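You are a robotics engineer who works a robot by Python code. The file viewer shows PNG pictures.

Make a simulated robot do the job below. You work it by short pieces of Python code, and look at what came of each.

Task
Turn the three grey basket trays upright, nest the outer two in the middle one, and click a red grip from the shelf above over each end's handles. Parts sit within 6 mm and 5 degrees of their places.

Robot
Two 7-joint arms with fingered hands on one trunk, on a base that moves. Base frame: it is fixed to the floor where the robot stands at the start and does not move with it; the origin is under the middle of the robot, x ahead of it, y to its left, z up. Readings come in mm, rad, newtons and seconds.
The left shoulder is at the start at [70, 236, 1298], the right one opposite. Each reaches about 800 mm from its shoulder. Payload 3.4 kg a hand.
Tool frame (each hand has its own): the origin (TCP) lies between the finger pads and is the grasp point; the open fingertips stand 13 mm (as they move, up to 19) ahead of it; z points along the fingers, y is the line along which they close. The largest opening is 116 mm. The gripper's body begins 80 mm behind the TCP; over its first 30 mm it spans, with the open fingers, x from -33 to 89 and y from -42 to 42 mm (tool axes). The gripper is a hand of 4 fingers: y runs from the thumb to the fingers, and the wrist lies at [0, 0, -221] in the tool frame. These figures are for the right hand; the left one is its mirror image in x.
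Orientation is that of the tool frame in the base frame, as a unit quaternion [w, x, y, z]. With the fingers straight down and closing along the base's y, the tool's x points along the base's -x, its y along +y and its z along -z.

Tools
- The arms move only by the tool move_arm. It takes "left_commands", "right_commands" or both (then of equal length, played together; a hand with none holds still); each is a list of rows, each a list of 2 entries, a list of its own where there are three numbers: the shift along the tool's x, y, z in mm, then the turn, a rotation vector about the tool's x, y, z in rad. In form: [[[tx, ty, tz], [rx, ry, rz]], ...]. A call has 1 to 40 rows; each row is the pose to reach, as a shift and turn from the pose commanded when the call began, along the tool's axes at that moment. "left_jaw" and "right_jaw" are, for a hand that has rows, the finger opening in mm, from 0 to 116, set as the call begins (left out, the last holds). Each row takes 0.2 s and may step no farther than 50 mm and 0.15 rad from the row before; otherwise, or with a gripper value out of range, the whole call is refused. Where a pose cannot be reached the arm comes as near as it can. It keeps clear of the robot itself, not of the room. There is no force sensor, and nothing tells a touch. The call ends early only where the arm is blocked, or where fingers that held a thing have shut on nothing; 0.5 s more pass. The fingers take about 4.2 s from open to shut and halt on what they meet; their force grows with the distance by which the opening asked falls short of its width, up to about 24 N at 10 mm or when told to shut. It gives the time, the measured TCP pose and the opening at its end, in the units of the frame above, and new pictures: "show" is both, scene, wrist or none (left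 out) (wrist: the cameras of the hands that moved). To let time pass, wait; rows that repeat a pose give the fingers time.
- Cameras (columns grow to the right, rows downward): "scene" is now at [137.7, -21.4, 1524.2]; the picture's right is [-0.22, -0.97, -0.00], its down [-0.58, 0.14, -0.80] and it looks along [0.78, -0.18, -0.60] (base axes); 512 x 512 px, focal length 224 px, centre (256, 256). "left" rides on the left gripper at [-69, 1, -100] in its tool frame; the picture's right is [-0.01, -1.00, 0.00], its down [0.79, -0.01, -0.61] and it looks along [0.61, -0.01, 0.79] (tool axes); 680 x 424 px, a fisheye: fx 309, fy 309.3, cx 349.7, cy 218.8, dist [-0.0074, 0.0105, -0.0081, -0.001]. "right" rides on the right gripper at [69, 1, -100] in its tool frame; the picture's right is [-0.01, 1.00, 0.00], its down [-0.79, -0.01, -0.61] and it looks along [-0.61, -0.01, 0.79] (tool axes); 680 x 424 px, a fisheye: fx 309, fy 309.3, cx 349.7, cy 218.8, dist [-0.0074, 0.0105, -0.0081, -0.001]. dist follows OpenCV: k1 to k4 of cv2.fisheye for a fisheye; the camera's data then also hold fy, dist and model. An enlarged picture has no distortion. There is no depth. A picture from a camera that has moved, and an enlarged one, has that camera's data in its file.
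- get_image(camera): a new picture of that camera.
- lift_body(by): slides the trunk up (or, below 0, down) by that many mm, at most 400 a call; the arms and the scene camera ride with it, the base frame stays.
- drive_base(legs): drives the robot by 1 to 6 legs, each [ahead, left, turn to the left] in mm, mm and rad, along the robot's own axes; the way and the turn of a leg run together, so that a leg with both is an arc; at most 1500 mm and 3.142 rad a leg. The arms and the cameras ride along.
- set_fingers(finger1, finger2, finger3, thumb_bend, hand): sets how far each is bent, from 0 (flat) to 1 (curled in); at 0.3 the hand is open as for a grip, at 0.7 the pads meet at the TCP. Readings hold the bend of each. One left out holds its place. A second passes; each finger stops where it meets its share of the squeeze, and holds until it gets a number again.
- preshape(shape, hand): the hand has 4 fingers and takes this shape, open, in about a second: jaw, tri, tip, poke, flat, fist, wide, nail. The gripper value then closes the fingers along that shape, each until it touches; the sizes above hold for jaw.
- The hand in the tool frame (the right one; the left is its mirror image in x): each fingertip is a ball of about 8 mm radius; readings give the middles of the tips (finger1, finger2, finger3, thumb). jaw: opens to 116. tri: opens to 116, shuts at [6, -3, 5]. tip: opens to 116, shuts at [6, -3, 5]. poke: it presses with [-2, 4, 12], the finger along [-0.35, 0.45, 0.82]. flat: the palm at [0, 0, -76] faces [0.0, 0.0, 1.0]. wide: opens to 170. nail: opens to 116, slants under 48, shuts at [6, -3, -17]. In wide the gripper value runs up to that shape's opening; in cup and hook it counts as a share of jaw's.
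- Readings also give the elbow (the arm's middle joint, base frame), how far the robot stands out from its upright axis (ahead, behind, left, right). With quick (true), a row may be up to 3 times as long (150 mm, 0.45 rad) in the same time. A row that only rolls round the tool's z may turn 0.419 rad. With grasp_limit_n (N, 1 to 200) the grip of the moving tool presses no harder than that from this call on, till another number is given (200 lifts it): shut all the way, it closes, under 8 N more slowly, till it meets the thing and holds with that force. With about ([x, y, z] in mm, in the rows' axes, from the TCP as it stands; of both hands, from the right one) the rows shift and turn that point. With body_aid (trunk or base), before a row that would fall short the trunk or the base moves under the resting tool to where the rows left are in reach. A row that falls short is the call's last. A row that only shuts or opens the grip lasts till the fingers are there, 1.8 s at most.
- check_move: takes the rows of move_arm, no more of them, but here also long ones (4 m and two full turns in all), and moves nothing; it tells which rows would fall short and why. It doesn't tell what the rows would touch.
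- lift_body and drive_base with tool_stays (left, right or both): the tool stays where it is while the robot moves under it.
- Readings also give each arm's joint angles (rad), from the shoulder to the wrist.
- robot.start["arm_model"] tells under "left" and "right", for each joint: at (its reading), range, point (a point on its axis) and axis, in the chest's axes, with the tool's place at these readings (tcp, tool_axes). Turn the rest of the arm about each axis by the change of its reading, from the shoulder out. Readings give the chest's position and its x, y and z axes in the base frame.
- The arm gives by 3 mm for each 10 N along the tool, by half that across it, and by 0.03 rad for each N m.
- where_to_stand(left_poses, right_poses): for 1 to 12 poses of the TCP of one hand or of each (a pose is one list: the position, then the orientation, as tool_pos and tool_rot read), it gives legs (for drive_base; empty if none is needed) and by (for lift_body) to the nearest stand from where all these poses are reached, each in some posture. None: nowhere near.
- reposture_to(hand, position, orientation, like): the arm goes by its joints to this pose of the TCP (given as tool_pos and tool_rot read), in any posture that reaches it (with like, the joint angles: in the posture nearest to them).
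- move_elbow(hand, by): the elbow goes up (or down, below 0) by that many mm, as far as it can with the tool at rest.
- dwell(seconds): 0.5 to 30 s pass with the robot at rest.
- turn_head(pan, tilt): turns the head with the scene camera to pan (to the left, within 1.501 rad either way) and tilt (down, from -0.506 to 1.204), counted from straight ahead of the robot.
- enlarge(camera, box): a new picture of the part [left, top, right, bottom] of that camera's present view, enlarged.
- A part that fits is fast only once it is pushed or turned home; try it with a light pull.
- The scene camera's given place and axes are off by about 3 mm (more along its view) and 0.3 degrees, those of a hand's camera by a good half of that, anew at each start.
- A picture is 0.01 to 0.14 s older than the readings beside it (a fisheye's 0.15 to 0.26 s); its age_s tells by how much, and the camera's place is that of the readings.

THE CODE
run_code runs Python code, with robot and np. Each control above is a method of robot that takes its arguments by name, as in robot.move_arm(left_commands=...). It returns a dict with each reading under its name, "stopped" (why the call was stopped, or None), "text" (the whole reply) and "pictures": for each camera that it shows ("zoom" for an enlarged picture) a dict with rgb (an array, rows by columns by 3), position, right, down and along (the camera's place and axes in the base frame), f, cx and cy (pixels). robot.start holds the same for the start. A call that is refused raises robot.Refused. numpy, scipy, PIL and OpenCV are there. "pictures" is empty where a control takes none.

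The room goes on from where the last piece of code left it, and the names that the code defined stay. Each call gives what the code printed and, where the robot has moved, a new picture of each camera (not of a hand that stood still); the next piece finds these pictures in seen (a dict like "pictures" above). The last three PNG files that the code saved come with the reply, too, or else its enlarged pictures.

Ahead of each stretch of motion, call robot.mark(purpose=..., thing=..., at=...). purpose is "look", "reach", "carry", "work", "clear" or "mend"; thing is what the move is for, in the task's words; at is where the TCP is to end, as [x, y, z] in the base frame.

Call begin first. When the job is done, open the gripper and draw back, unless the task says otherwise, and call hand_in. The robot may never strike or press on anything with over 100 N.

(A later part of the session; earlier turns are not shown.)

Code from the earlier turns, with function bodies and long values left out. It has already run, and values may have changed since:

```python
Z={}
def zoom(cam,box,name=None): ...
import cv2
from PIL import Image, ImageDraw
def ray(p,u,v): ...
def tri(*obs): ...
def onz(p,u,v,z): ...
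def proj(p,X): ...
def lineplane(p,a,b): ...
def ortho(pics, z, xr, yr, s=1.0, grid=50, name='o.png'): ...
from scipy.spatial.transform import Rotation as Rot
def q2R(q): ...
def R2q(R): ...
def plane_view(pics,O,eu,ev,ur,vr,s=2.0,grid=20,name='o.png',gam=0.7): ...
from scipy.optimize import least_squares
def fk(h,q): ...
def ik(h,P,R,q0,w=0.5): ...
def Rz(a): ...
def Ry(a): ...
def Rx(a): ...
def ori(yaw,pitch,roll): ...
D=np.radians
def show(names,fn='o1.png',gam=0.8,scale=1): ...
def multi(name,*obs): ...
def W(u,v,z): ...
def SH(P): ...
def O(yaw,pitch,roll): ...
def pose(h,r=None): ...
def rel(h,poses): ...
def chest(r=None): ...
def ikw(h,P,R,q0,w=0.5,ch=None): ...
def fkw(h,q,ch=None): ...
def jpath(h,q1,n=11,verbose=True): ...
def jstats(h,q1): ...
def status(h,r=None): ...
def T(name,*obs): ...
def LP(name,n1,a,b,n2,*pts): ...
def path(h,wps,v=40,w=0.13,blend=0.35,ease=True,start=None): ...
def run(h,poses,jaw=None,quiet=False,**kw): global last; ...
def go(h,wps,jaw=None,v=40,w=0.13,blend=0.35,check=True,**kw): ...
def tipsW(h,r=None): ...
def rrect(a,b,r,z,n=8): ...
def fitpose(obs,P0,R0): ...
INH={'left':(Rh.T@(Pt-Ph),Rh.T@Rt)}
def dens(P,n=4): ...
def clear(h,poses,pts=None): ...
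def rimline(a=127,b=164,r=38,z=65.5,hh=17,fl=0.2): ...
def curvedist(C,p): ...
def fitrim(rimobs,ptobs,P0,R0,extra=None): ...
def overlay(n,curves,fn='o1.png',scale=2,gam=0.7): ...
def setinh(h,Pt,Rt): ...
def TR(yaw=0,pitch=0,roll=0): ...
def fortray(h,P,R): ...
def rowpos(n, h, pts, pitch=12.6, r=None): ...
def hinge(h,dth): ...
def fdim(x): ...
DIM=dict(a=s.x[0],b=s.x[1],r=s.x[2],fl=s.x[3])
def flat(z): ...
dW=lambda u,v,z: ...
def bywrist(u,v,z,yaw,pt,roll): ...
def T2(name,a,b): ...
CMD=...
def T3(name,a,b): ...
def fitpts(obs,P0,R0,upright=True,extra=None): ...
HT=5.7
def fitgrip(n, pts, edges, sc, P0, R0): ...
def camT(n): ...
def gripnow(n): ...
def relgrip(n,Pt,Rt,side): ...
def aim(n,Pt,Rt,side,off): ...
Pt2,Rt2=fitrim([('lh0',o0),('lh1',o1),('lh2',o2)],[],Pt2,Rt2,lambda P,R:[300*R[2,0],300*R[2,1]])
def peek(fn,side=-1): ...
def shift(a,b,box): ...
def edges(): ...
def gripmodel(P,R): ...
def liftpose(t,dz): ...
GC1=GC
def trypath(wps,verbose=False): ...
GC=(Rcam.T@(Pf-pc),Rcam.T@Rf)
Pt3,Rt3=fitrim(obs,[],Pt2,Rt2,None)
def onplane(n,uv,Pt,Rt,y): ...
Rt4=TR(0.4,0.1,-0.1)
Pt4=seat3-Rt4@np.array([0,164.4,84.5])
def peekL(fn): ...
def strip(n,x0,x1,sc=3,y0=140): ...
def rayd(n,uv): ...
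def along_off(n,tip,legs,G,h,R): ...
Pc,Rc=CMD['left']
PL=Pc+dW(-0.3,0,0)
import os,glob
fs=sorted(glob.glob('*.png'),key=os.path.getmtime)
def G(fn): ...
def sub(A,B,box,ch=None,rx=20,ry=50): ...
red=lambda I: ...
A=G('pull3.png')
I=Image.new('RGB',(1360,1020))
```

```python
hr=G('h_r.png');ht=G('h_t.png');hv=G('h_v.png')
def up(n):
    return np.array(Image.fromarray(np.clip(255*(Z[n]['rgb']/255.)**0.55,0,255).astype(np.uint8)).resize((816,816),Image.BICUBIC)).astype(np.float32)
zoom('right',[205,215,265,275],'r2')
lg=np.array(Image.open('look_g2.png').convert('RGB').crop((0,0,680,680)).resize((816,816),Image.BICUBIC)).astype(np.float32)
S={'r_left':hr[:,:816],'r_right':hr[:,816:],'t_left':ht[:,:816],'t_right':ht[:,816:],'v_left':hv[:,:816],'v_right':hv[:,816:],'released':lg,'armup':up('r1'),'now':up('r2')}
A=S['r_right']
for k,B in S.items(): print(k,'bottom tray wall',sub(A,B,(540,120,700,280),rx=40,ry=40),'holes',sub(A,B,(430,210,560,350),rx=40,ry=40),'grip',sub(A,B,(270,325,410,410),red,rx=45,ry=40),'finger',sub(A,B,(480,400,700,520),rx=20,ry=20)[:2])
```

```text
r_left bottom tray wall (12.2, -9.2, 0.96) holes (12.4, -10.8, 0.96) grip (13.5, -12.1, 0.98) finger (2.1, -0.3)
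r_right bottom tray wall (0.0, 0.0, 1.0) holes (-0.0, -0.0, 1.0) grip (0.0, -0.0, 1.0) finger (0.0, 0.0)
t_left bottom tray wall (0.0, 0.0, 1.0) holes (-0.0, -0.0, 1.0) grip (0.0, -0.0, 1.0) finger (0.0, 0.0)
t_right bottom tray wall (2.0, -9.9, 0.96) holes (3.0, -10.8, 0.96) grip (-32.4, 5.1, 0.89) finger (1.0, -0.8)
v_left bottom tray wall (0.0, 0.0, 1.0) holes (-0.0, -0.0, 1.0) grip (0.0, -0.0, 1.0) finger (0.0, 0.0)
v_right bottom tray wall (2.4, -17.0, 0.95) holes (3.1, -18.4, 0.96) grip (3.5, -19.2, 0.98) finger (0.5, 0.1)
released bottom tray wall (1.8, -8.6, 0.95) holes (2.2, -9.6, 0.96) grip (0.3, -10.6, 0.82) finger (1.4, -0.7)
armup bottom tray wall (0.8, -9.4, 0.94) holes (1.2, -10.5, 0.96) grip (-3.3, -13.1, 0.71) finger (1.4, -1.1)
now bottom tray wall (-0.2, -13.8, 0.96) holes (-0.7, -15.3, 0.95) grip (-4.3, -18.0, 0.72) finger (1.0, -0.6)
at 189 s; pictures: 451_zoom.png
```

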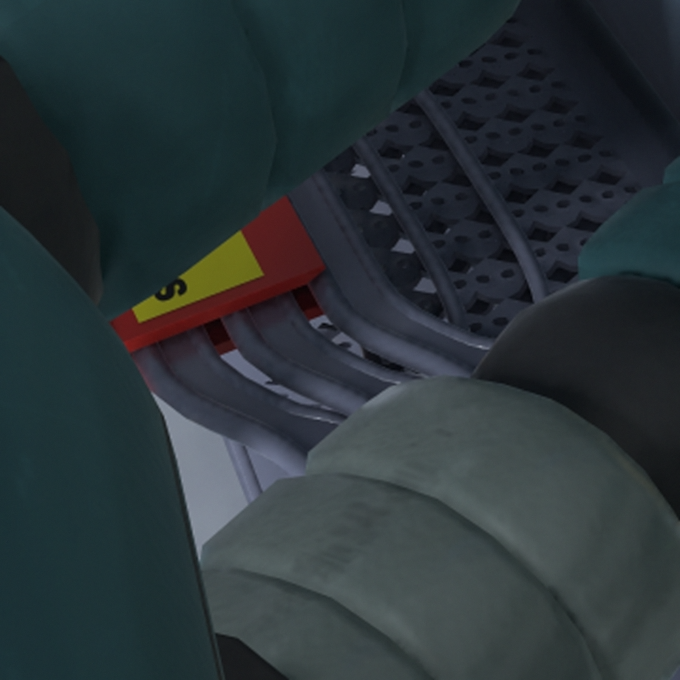

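View /workdir/runs/start0/h_t.png

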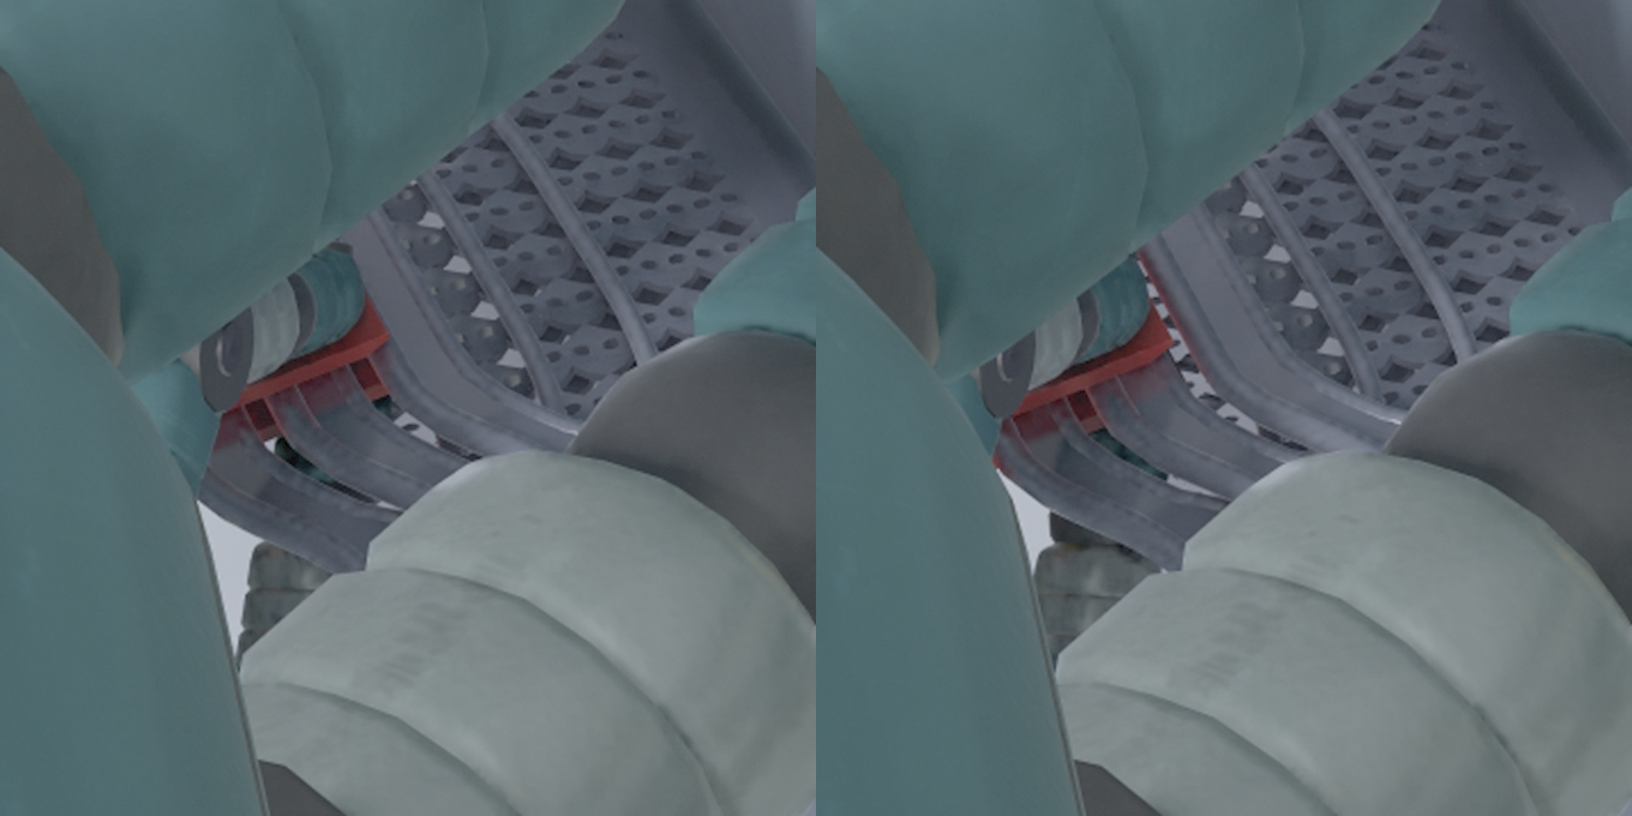

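```python
def relmotion(fa,fb,n1,n2,Pt,Rt,side,Gc):
    A,B=G(fa),G(fb);pc,Rcam=camT(n1);o=Rt.T@(pc-Pt);F=[]
    if side<0: bx=[(n1,0,(x,y,x+60,y+60),'far') for x in (22,90,160) for y in (110,175,245)]+[(n2,680,(680+243,y,680+282+(y>500)*14,y+70),'side') for y in (240,320,410,500,570)]
    else: bx=[(n1,0,(x,y,x+60,y+60),'far') for x in (430,510,590) for y in (190,255,320)]+[(n2,680,(680+383-(y-240)//16,y,680+416-(y-240)//24,y+70),'side') for y in (270,340,410,500,570)]
    for n,ox,b,kind in bx:
        s=sub(A,B,b,rx=22,ry=44 if kind=='far' else 35);c=np.array([(b[0]+b[2])/2-ox,(b[1]+b[3])/2]);d=Rt.T@rayd(n,c)
        t=(121-o[0])/d[0] if kind=='far' else (32-o[2])/d[2]
        if s[2]>0.6: F.append((n,Pt+Rt@(o+t*d),c+np.array(s[:2])))
    Pg_=Pt+Rt@np.array([0,side*164.4,84.5])
    def f(x):
        R=Rot.from_rotvec(x[3:]).as_matrix();return np.concatenate([proj(Z[n],Pg_+R.T@(X-Pg_-x[:3]))[0]-uv for n,X,uv in F])
    s=least_squares(f,np.zeros(6),x_scale=[1,1,1,.01,.01,.01],loss='soft_l1',f_scale=0.5);x=s.x
    bb=(420,190,640,260) if side<0 else (20,190,220,300)
    c=np.array([(bb[0]+bb[2])/2,235 if side<0 else 260]);d=rayd(n1,c);X=pc+d*(866-pc[2])/d[2];R=Rot.from_rotvec(x[3:]).as_matrix()
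    pred=proj(Z[n1],Pg_+R.T@(X-Pg_-x[:3]))[0]-c;m=sub(A,B,bb,rx=0)
    print(fb,'hand vs tray',(Rt.T@x[:3]).round(2).tolist(),'rot',np.degrees(Rt.T@x[3:]).round(2).tolist(),'n',len(F),'rms',np.sqrt(np.mean(s.fun**2)).round(2),'bg extra px',round(m[1]-pred[1]+(0 if side<0 else 0.12*pred[0]),1))
for fn in ['h_g.png','h_h.png','h_i.png','h_k.png','h_o.png','h_q.png','h_s.png','h_u.png','rel1.png']: relmotion('pull3.png',fn,'c1','c2',Pt2+dW(3,0,0),Rt2,-1,GC1)
for fn in ['pressL.png','pullL.png']: relmotion('pressL2.png',fn,'f1','f2',Pt4,Rt4,1,GC)
```

```text
h_g.png hand vs tray [3.1, -0.65, -1.39] rot [-0.16, -0.08, 0.54] n 14 rms 0.18 bg extra px -8.5
h_h.png hand vs tray [2.97, -0.68, -1.51] rot [-0.24, -0.13, 0.57] n 14 rms 0.17 bg extra px -9.0
h_i.png hand vs tray [3.03, 0.52, 1.51] rot [-0.12, -0.03, 0.61] n 14 rms 0.2 bg extra px -9.9
h_k.png hand vs tray [2.32, 0.25, 6.39] rot [-0.06, -0.22, 0.61] n 14 rms 0.32 bg extra px -11.1
h_o.png hand vs tray [0.31, 0.11, -0.46] rot [-0.37, -0.37, 0.48] n 14 rms 0.07 bg extra px -7.9
h_q.png hand vs tray [0.19, 0.0, -0.18] rot [0.06, 0.12, 0.23] n 14 rms 0.07 bg extra px 1.0
h_s.png hand vs tray [-0.51, 0.17, 5.33] rot [-0.1, -0.08, 0.08] n 14 rms 0.18 bg extra px -0.7
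h_u.png hand vs tray [-0.13, -0.07, -0.35] rot [-0.11, -0.4, 0.03] n 14 rms 0.12 bg extra px 0.3
rel1.png hand vs tray [-0.4, 0.54, -0.68] rot [-0.04, 0.01, 0.09] n 14 rms 0.11 bg extra px 0.5
pressL.png hand vs tray [-0.26, -0.39, 0.68] rot [-0.05, -0.01, 0.66] n 14 rms 0.16 bg extra px 5.5
pullL.png hand vs tray [-0.75, -0.02, 5.76] rot [-0.11, 0.48, 0.33] n 14 rms 0.32 bg extra px 6.7
at 189 s; pictures: none, as the robot has not moved
```

```python
I=Image.new('RGB',(1600,1040))
for k,(fn,x0,y0) in enumerate([('h_h.png',960,150),('h_i.png',960,150),('h_u.png',960,148),('rel1.png',965,143),('pressL.png',975,173),('pressL2.png',980,175),('pullL.png',980,176),('downL.png',975,175)]):
    a=np.array(Image.open(fn).convert('RGB').crop((x0,y0,x0+100,y0+130)).resize((400,520),Image.BICUBIC)).astype(float)
    I.paste(Image.fromarray(np.clip((a-30)*2,0,255).astype(np.uint8)),(400*(k%4),520*(k//4)))
I.save('refl.png')
```

```text
at 189 s; pictures: refl.png
```

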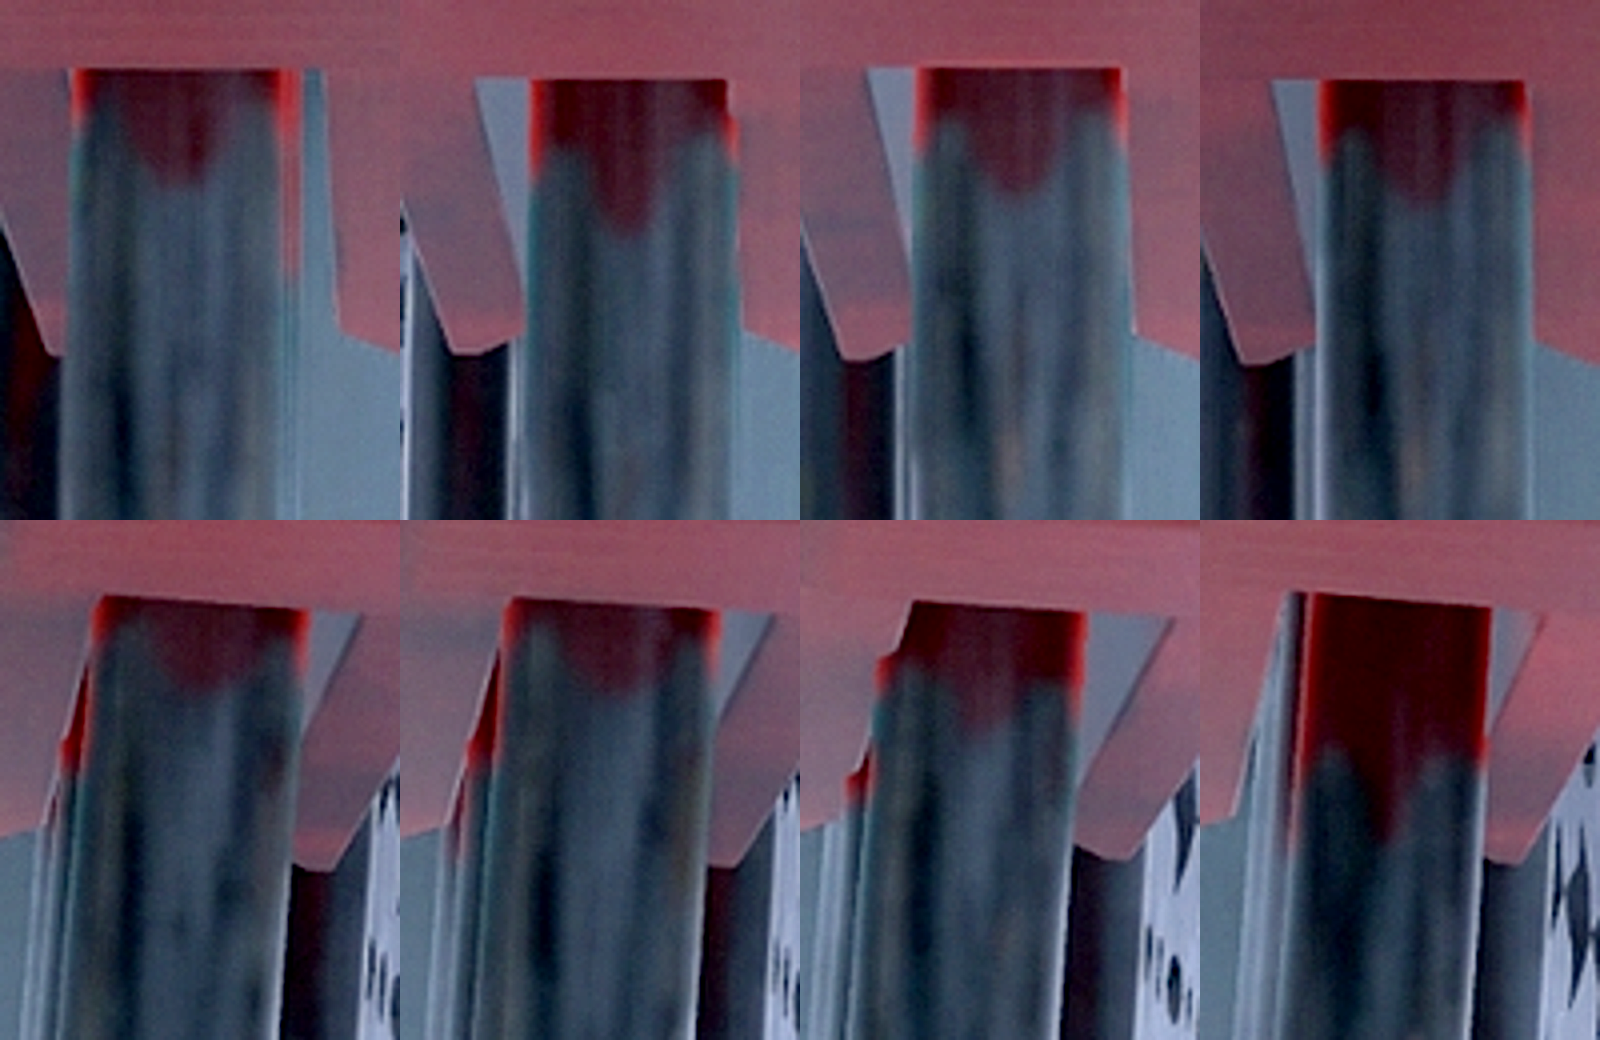

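```python
robot.mark(purpose='mend',thing='second red grip: freed by the pull, lift it clear to press it home again',at=[float(PL[0]),float(PL[1]),1011.0])
run('left',[(np.array([PL[0],PL[1],z])+dW(0,0.3,0),Rc) for z in (978,986,995,1003,1008.5,1011)])
peekL('upL.png')
zoom('left',[322,232,378,288],'sl3');zoom('left',[330,305,374,349],'tp2')
a=Z['tp2']['rgb'].astype(float);lo,hi=np.percentile(a,1),np.percentile(a,98)
b=np.clip(255*(Z['sl3']['rgb']/255.)**0.55,0,255)
Image.fromarray(np.hstack([b,np.clip((a-lo)/(hi-lo)*255,0,255)]).astype(np.uint8)).save('upL2.png')
```

```text
left t 190.5 stopped None SH [ 199.8  163.5 1012. ] err [2.5 2.5 1. ] roterr [0.1 0.1 0.1] w 17.9
  q [0.433, 0.038, 0.204, 1.508, 0.124, -1.011, 1.443] elbow [-271.  100. 1059.] chest [30.8, -396.0, 1297.8] bend [0.7, 0.7, 0.68, 0.62]
  tips [[-19.3, 8.2, 3.2], [19.8, 9.6, 2.2], [18.2, -12.2, 3.6], [-18.9, -17.6, 2.8]]
grip vs seat [ 0.3  1.4 40. ] [-0.1  0.3  0.1]
at 190 s; pictures: scene, left, upL.png, upL2.png
```

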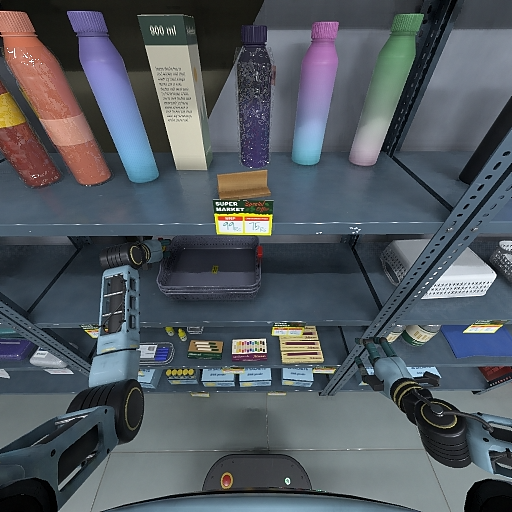

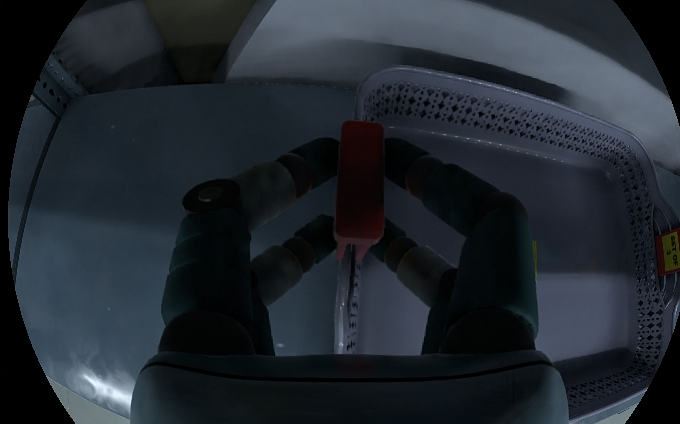

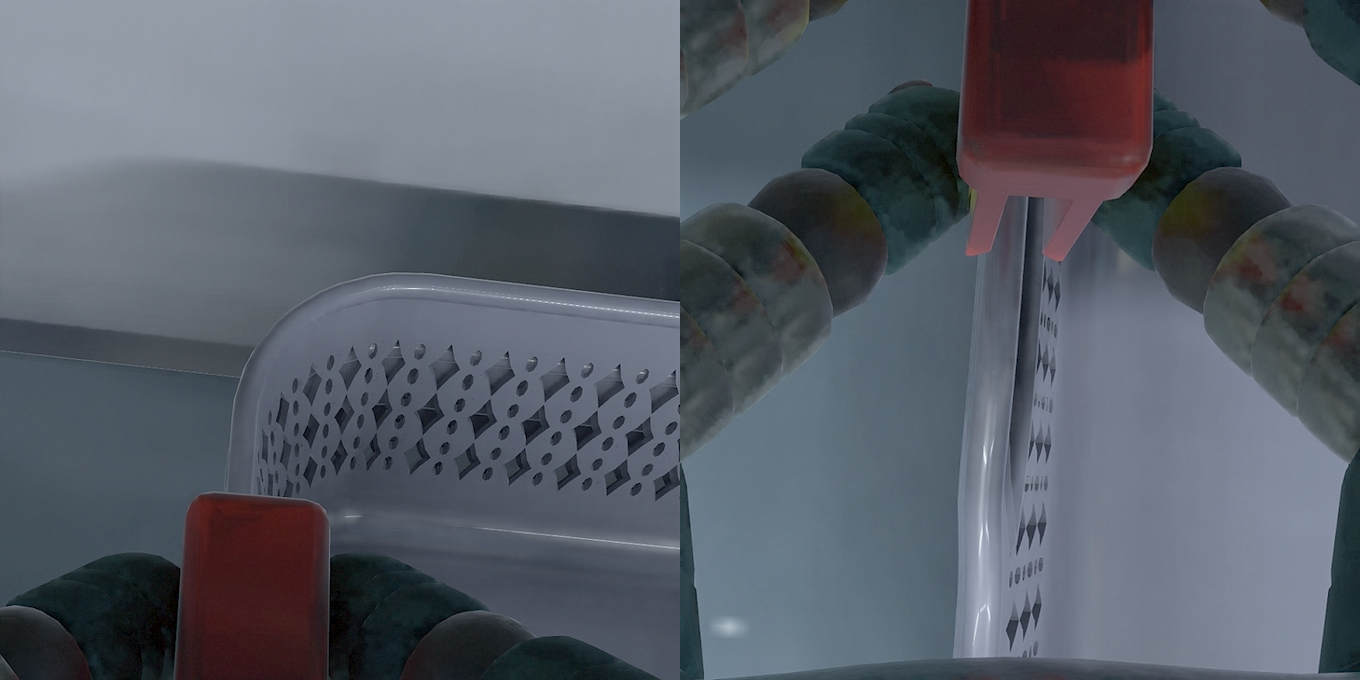

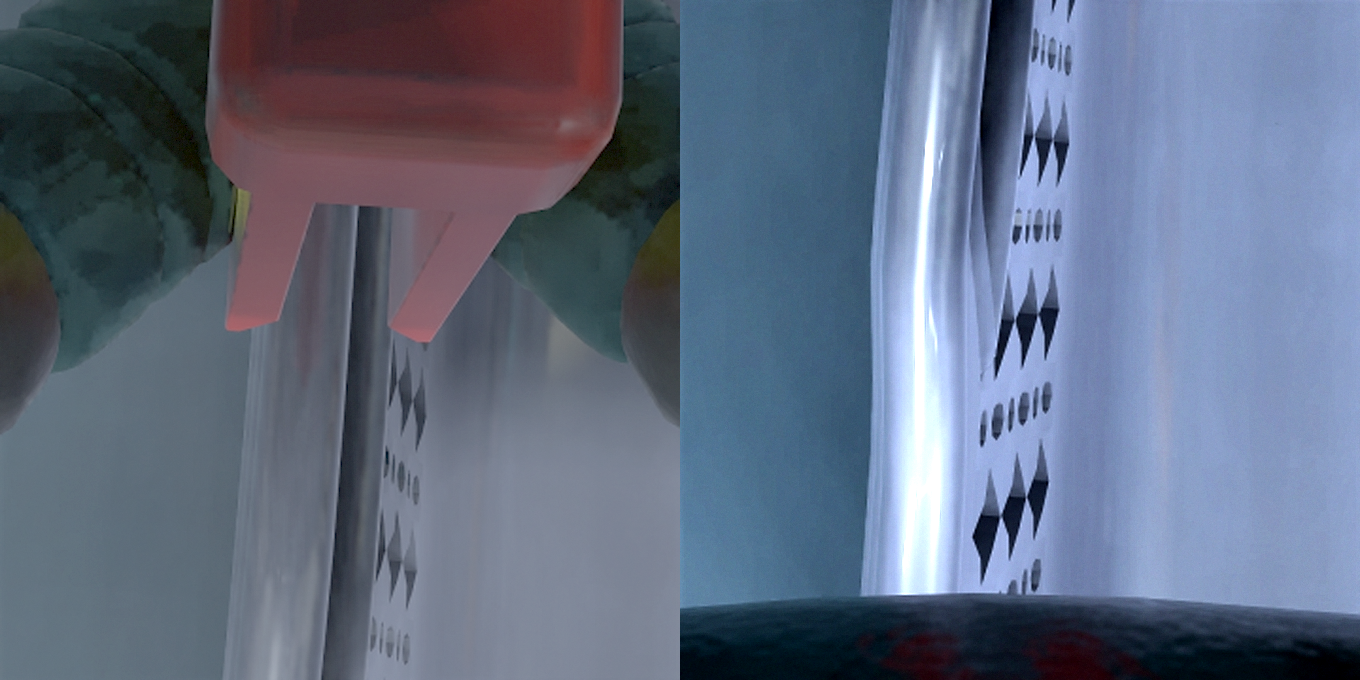

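```python
zoom('left',[290,105,410,275],'g2g')
Pn,Rn=gripnow('g2g');overlay('g2g',[gripmodel(Pn,Rn)],'g2g.png',scale=2,gam=0.55)
zoom('left',[625,205,680,300],'fe2');show(['fe2'],'fe2.png',gam=0.55,scale=1.3)
```

```text
at 190 s; pictures: g2g.png, fe2.png
```

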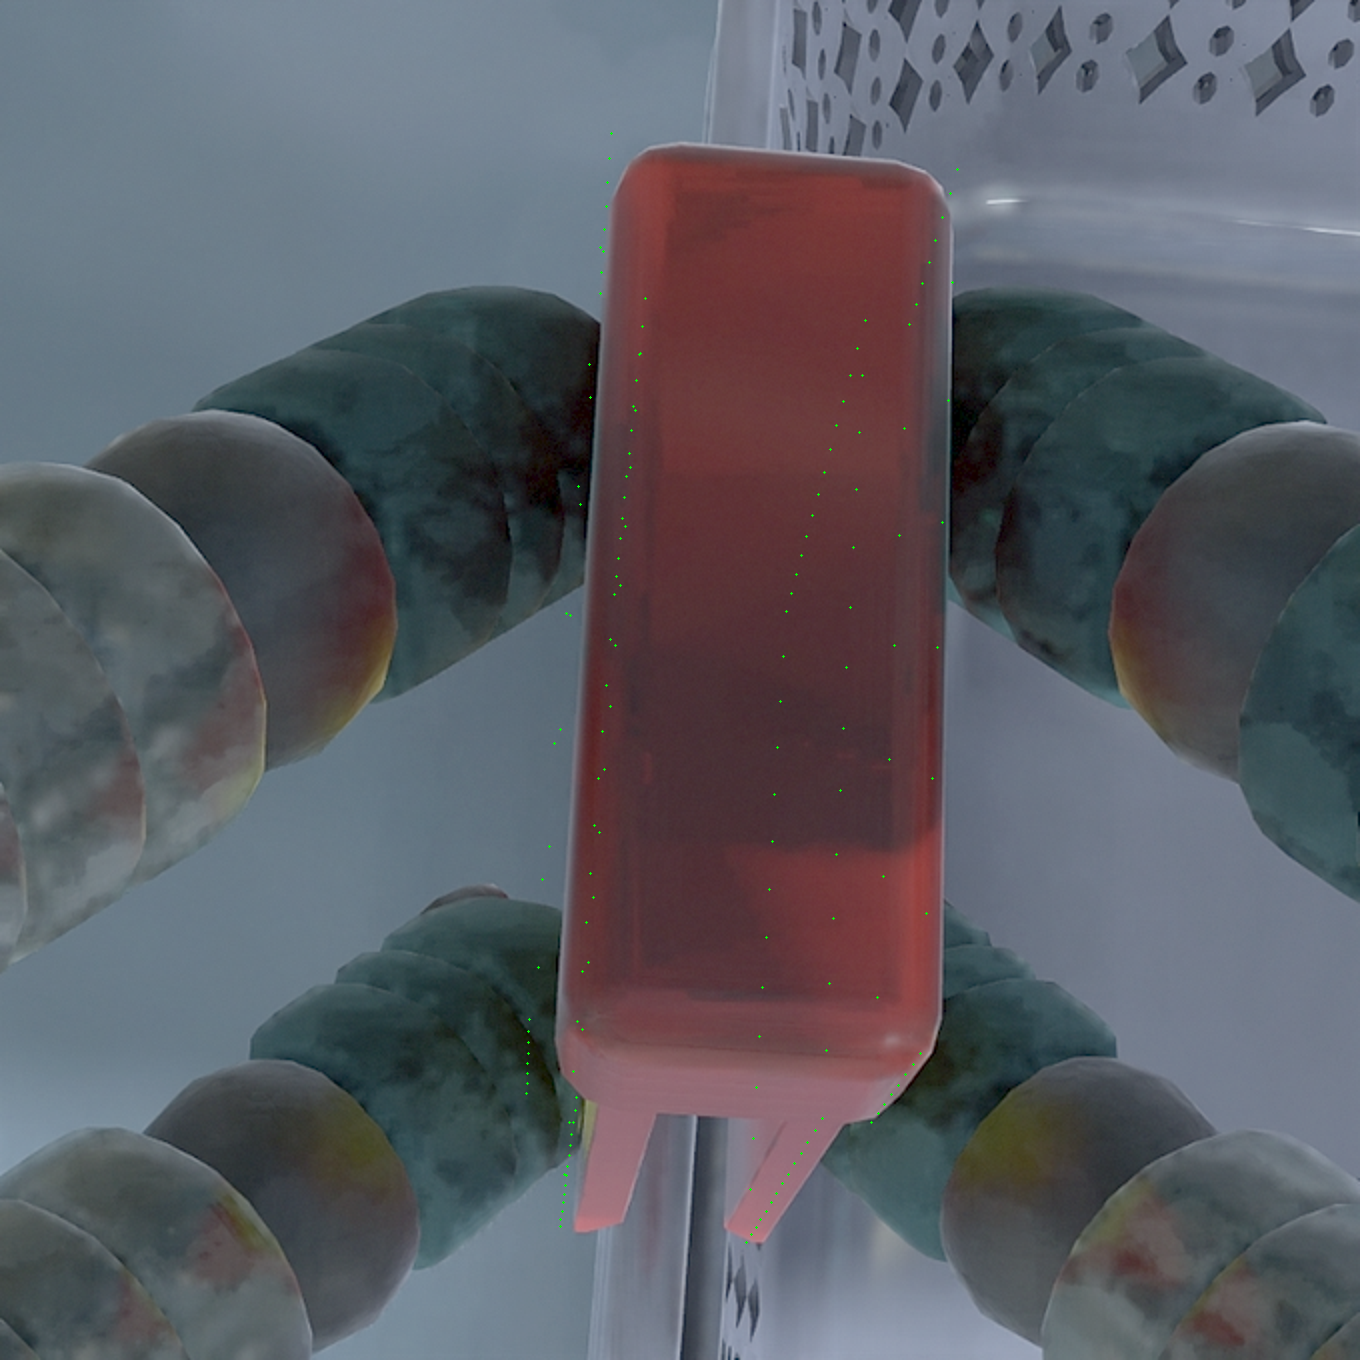

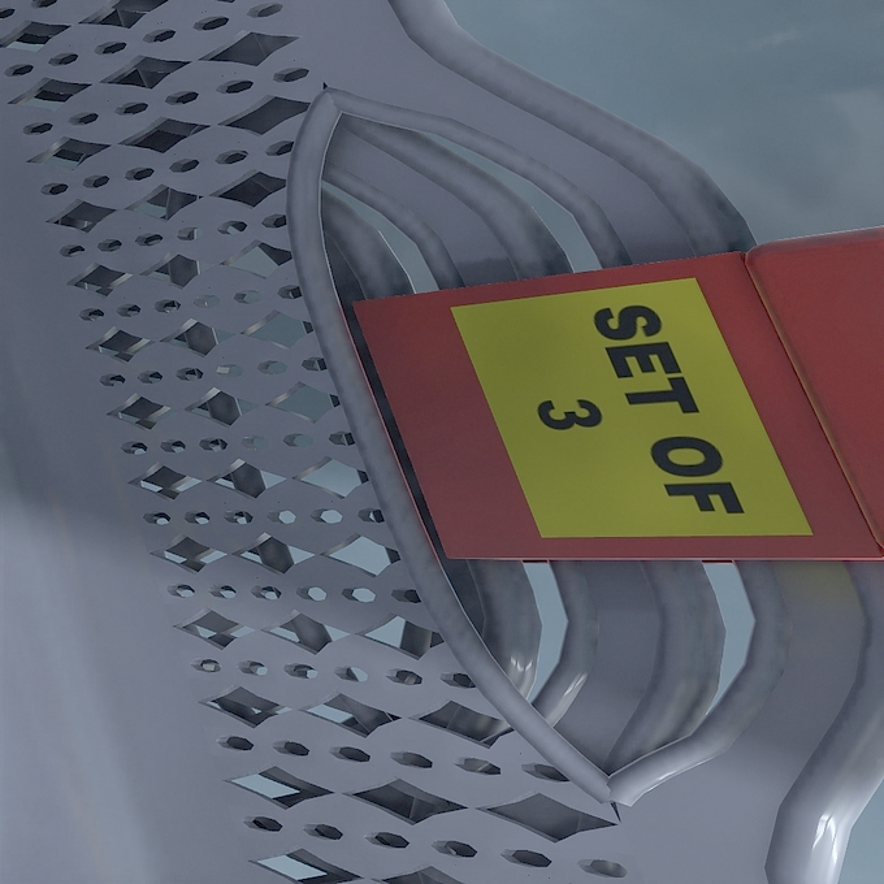

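```python
Pf,Rf=fitgrip('g2g',[([-21,HT,-36],(576,1230)),([-21,-HT,-36],(763,1242)),([-21,HT,0],(600,1103)),([-21,-HT,0],(846,1122))],[(1,(607,230)),(1,(557,1000)),(-1,(952,250)),(-1,(941,1000))],2,Pn,Rn)
GC2=GC;pc,Rcam=camT('g2g');GC=(Rcam.T@(Pf-pc),Rcam.T@Rf);print(GC[0])
Pm,Rm=pose('left');INH['left']=(Rm.T@(Pf-Pm),Rm.T@Rf)
Z['u1']=Z['lh1'];Z['u2']=Z['lh2'];Z['u0']=Z['lh0']
zoom('left',[590,110,650,170],'fb2');zoom('left',[590,345,660,415],'fc2')
rim=[Pt4+rimline(**DIM)@Rt4.T]
ims=[overlay(n,rim,None,scale=1,gam=0.55) for n in ('u1','fb2','u2','fc2')]
I=Image.new('RGB',(1360,1360))
for k,i in enumerate(ims): I.paste(i,(680*(k%2),680*(k//2)))
I.save('rimU.png')
```

```text
d [-0.1 -0.7 -0. ] [ 0.3 -0.1  1.3] half 8.117829785781808 res [-0.   0.1 -0.   0.   0.   0.1  0.  -0.1 -0.   0.  -0.   0.  -0.  -0.1]
[  3.2 -11.3 114.8]
at 190 s; pictures: rimU.png
```

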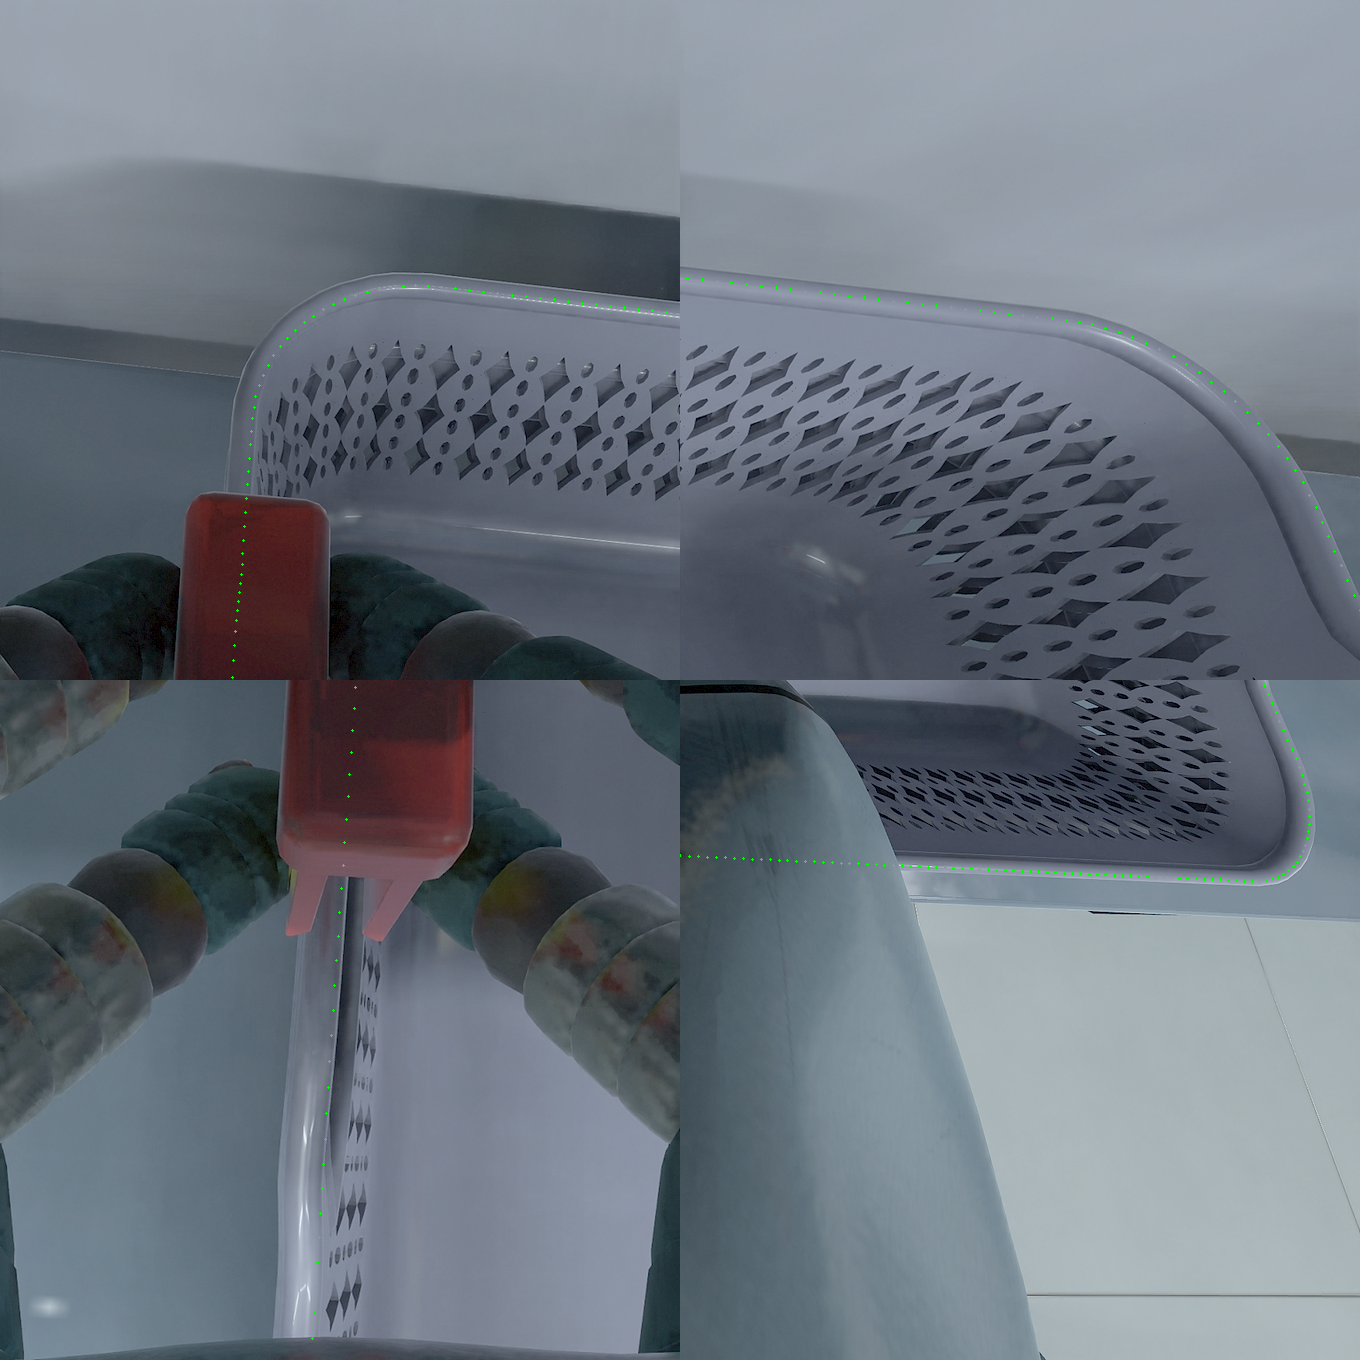

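```python
obs=[('u1',[(420,285),(540,299),(660,313),(330,299),(270,352),(245,410),(240,480)]),
     ('fb2',[(20,282),(200,304),(380,329),(490,378),(575,462),(640,570)]),
     ('u2',[(324,270),(316,370),(307,470),(303,550),(298,640)]),
     ('fc2',[(260,185),(420,191),(570,194),(620,160),(618,110),(585,25)])]
Pt5,Rt5=fitrim(obs,[],Pt3,Rt3,None)
relgrip('u0',Pt5,Rt5,1)
tip=proj(Z['u2'],np.array(Z['u2']['position'])+100*rayd('tp2',(306,373)))[0];legs=[proj(Z['u2'],np.array(Z['u2']['position'])+100*rayd('g2g',np.array(p)/2))[0] for p in [(576,1230),(763,1242)]]
along_off('u2',tip,legs,GC,41,TR(0.3))
```

```text
tray [204.2  -3.2 896. ] yaw,pitch,roll [0.3 0.7 0.2] res [ 0.1 -0.1 -0.   0.2 -1.1 -0.2 -0.4  0.4  0.2 -0.5 -0.5 -0.9  1.6 -0.2  0.   0.8  0.6  0.2  0.8  0.2 -1.8  1.  -0.7 -0.2]
grip vs seat [-1.9 -0.9 39.8] [ 1.3 -0.4  0. ]
cam height 106.4 tip [ -12.8  -12.5 -178.4] leg [  22.9   -7.8 -142.4] leg-tip 35.6
at 190 s; pictures: none, as the robot has not moved
```

```python
Pc,Rc=CMD['left'];dR=Rz(D(-1.25));lever=Rc@INH['left'][0]
PL=Pc+lever-dR@lever+dW(0.4,1.1,0);RL=dR@Rc
robot.mark(purpose='work',thing='second red grip: click it over the left handles',at=[float(PL[0]),float(PL[1]),970.0])
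run('left',[(np.array([PL[0],PL[1],z]),RL) for z in (1010,1007,1003,998,993,988,983)])
peekL('downL2.png')
zoom('left',[322,232,378,288],'sl4');zoom('left',[330,305,374,349],'tp3')
a=Z['tp3']['rgb'].astype(float);lo,hi=np.percentile(a,1),np.percentile(a,98)
b=np.clip(255*(Z['sl4']['rgb']/255.)**0.55,0,255)
Image.fromarray(np.hstack([b,np.clip((a-lo)/(hi-lo)*255,0,255)]).astype(np.uint8)).save('downL2b.png')
```

```text
left t 192.3 stopped None SH [198.  165.  985.5] err [0.3 2.8 2.5] roterr [-0.1  0.   0.2] w 17.9
  q [0.407, 0.047, 0.213, 1.447, 0.168, -0.932, 1.4] elbow [-276.  101. 1059.] chest [30.7, -396.2, 1297.8] bend [0.7, 0.7, 0.68, 0.62]
  tips [[-19.3, 8.2, 3.2], [19.8, 9.6, 2.2], [18.2, -12.2, 3.6], [-18.9, -17.6, 2.8]]
grip vs seat [-1.2  1.1 13.4] [0.3 0.3 0.4]
at 192 s; pictures: scene, left, downL2.png, downL2b.png
```

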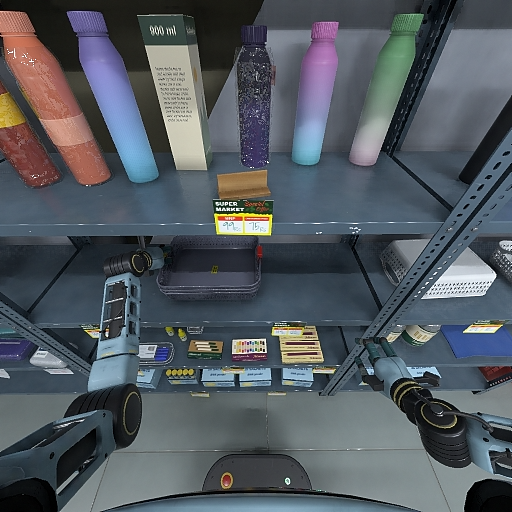

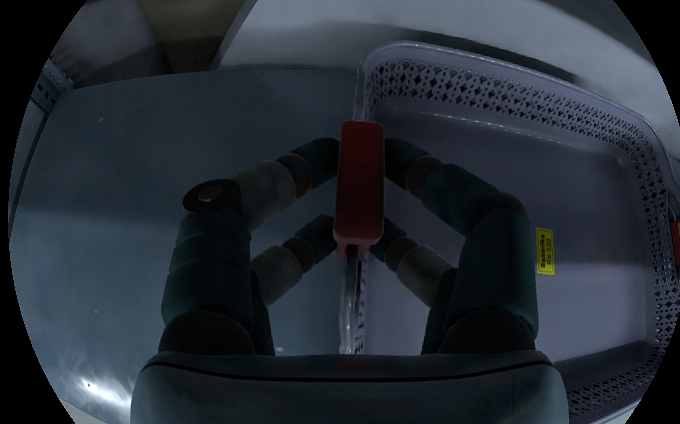

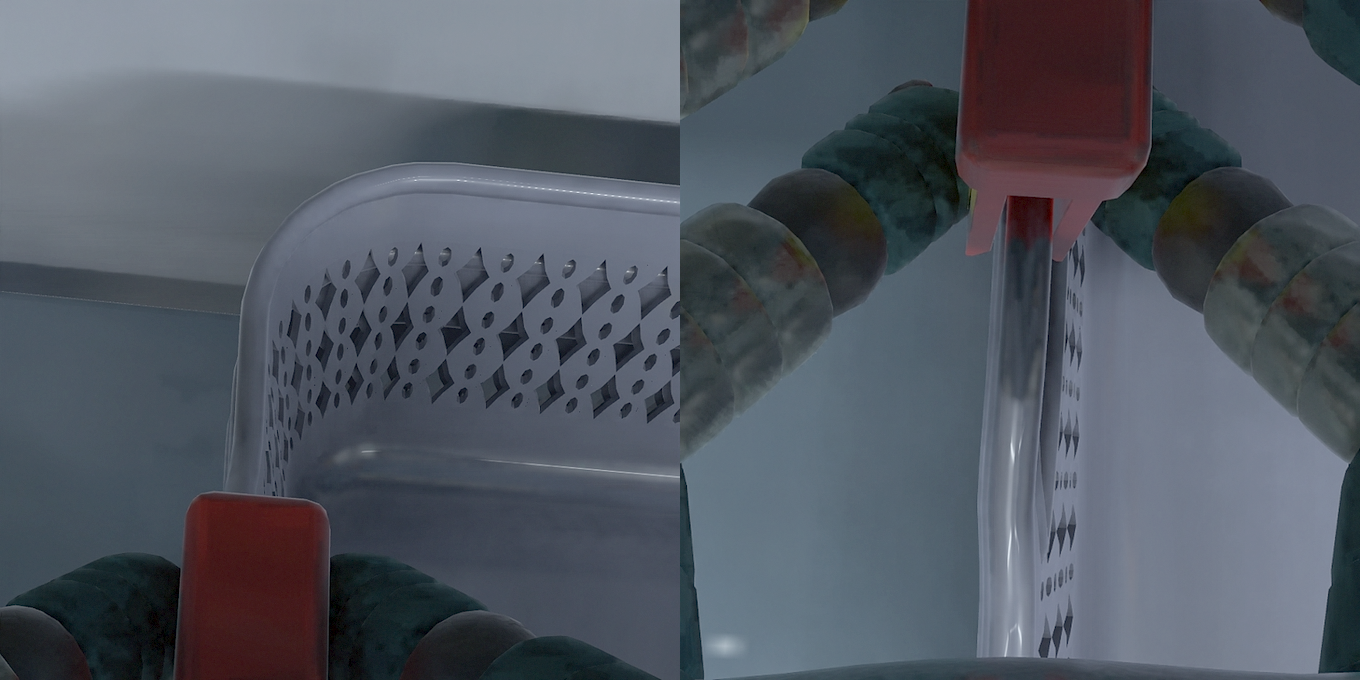

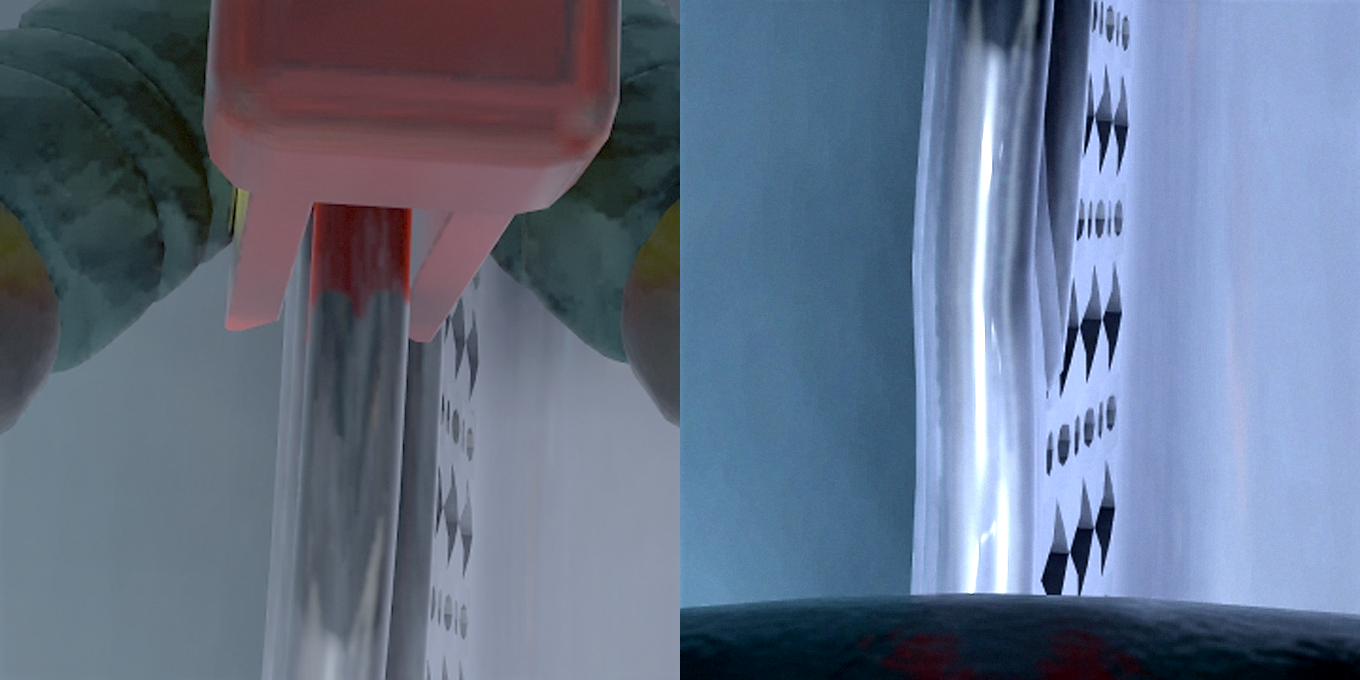

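```python
Z['v1']=Z['lh1'];Z['v2']=Z['lh2']
tip=proj(Z['v2'],np.array(Z['v2']['position'])+100*rayd('tp3',(372,388)))[0]
along_off('v2',tip,legs,GC,14,TR(0.3))
relmotion('downL.png','downL2.png','d1','d2',Pt4,Rt4,1,GC)
```

```text
cam height 106.4 tip [ -11.7  -14.1 -151.4] leg [  22.6   -8.1 -142.4] leg-tip 34.3
downL2.png hand vs tray [-2.2, 0.48, 1.94] rot [0.17, 0.44, -1.05] n 14 rms 2.84 bg extra px 2.5
at 192 s; pictures: none, as the robot has not moved
```

```python
PL0=PL.copy();PL=PL+dW(2.8,0.1,0)
run('left',[(np.array([*(PL0+(PL-PL0)*t)[:2],z]),RL) for t,z in ((0.5,981),(1,978),(1,974.5),(1,970.5),(1,966.5),(1,963),(1,960.5),(1,960.5))])
peekL('pressL3.png')
Z['w1']=Z['lh1'];Z['w2']=Z['lh2']
relmotion('pressL2.png','pressL3.png','f1','f2',Pt4,Rt4,1,GC)
def refl(items,fn):
    I=Image.new('RGB',(400*len(items),520))
    for k,(f_,x0,y0) in enumerate(items):
        a=np.array(Image.open(f_).convert('RGB').crop((x0,y0,x0+100,y0+130)).resize((400,520),Image.BICUBIC)).astype(float)
        I.paste(Image.fromarray(np.clip((a-30)*2,0,255).astype(np.uint8)),(400*k,0))
    I.save(fn)
refl([('pressL.png',975,173),('pressL2.png',980,175),('pressL3.png',980,175)],'refl2.png')
def gripshift(fa,fb):
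    A,B=G(fa),G(fb);print('grip far',sub(A,B,(170,478,345,530),red)[:2],'near',sub(A,B,(945,140,1165,275),red)[:2])
gripshift('downL2.png','pressL3.png')
```

```text
left t 194.1 stopped None SH [199.7 163.  969.9] err [-0.8  0.7  9.4] roterr [-0.1 -0.4  0.2] w 18.1
  q [0.407, 0.045, 0.215, 1.386, 0.176, -0.864, 1.384] elbow [-276.   98. 1061.] chest [26.6, -397.5, 1297.7] bend [0.7, 0.7, 0.68, 0.62]
  tips [[-19.3, 8.2, 3.2], [19.8, 9.6, 2.2], [18.2, -12.2, 3.6], [-18.9, -17.6, 2.8]]
grip vs seat [-0.2  0.2 -4.4] [ 0.3 -0.3  0.3]
pressL3.png hand vs tray [0.67, -0.16, -0.38] rot [-0.02, -0.02, -0.86] n 14 rms 0.23 bg extra px 3.7
grip far (-2.1, -3.4) near (1.8, -0.5)
at 194 s; pictures: scene, left, pressL3.png, refl2.png
```

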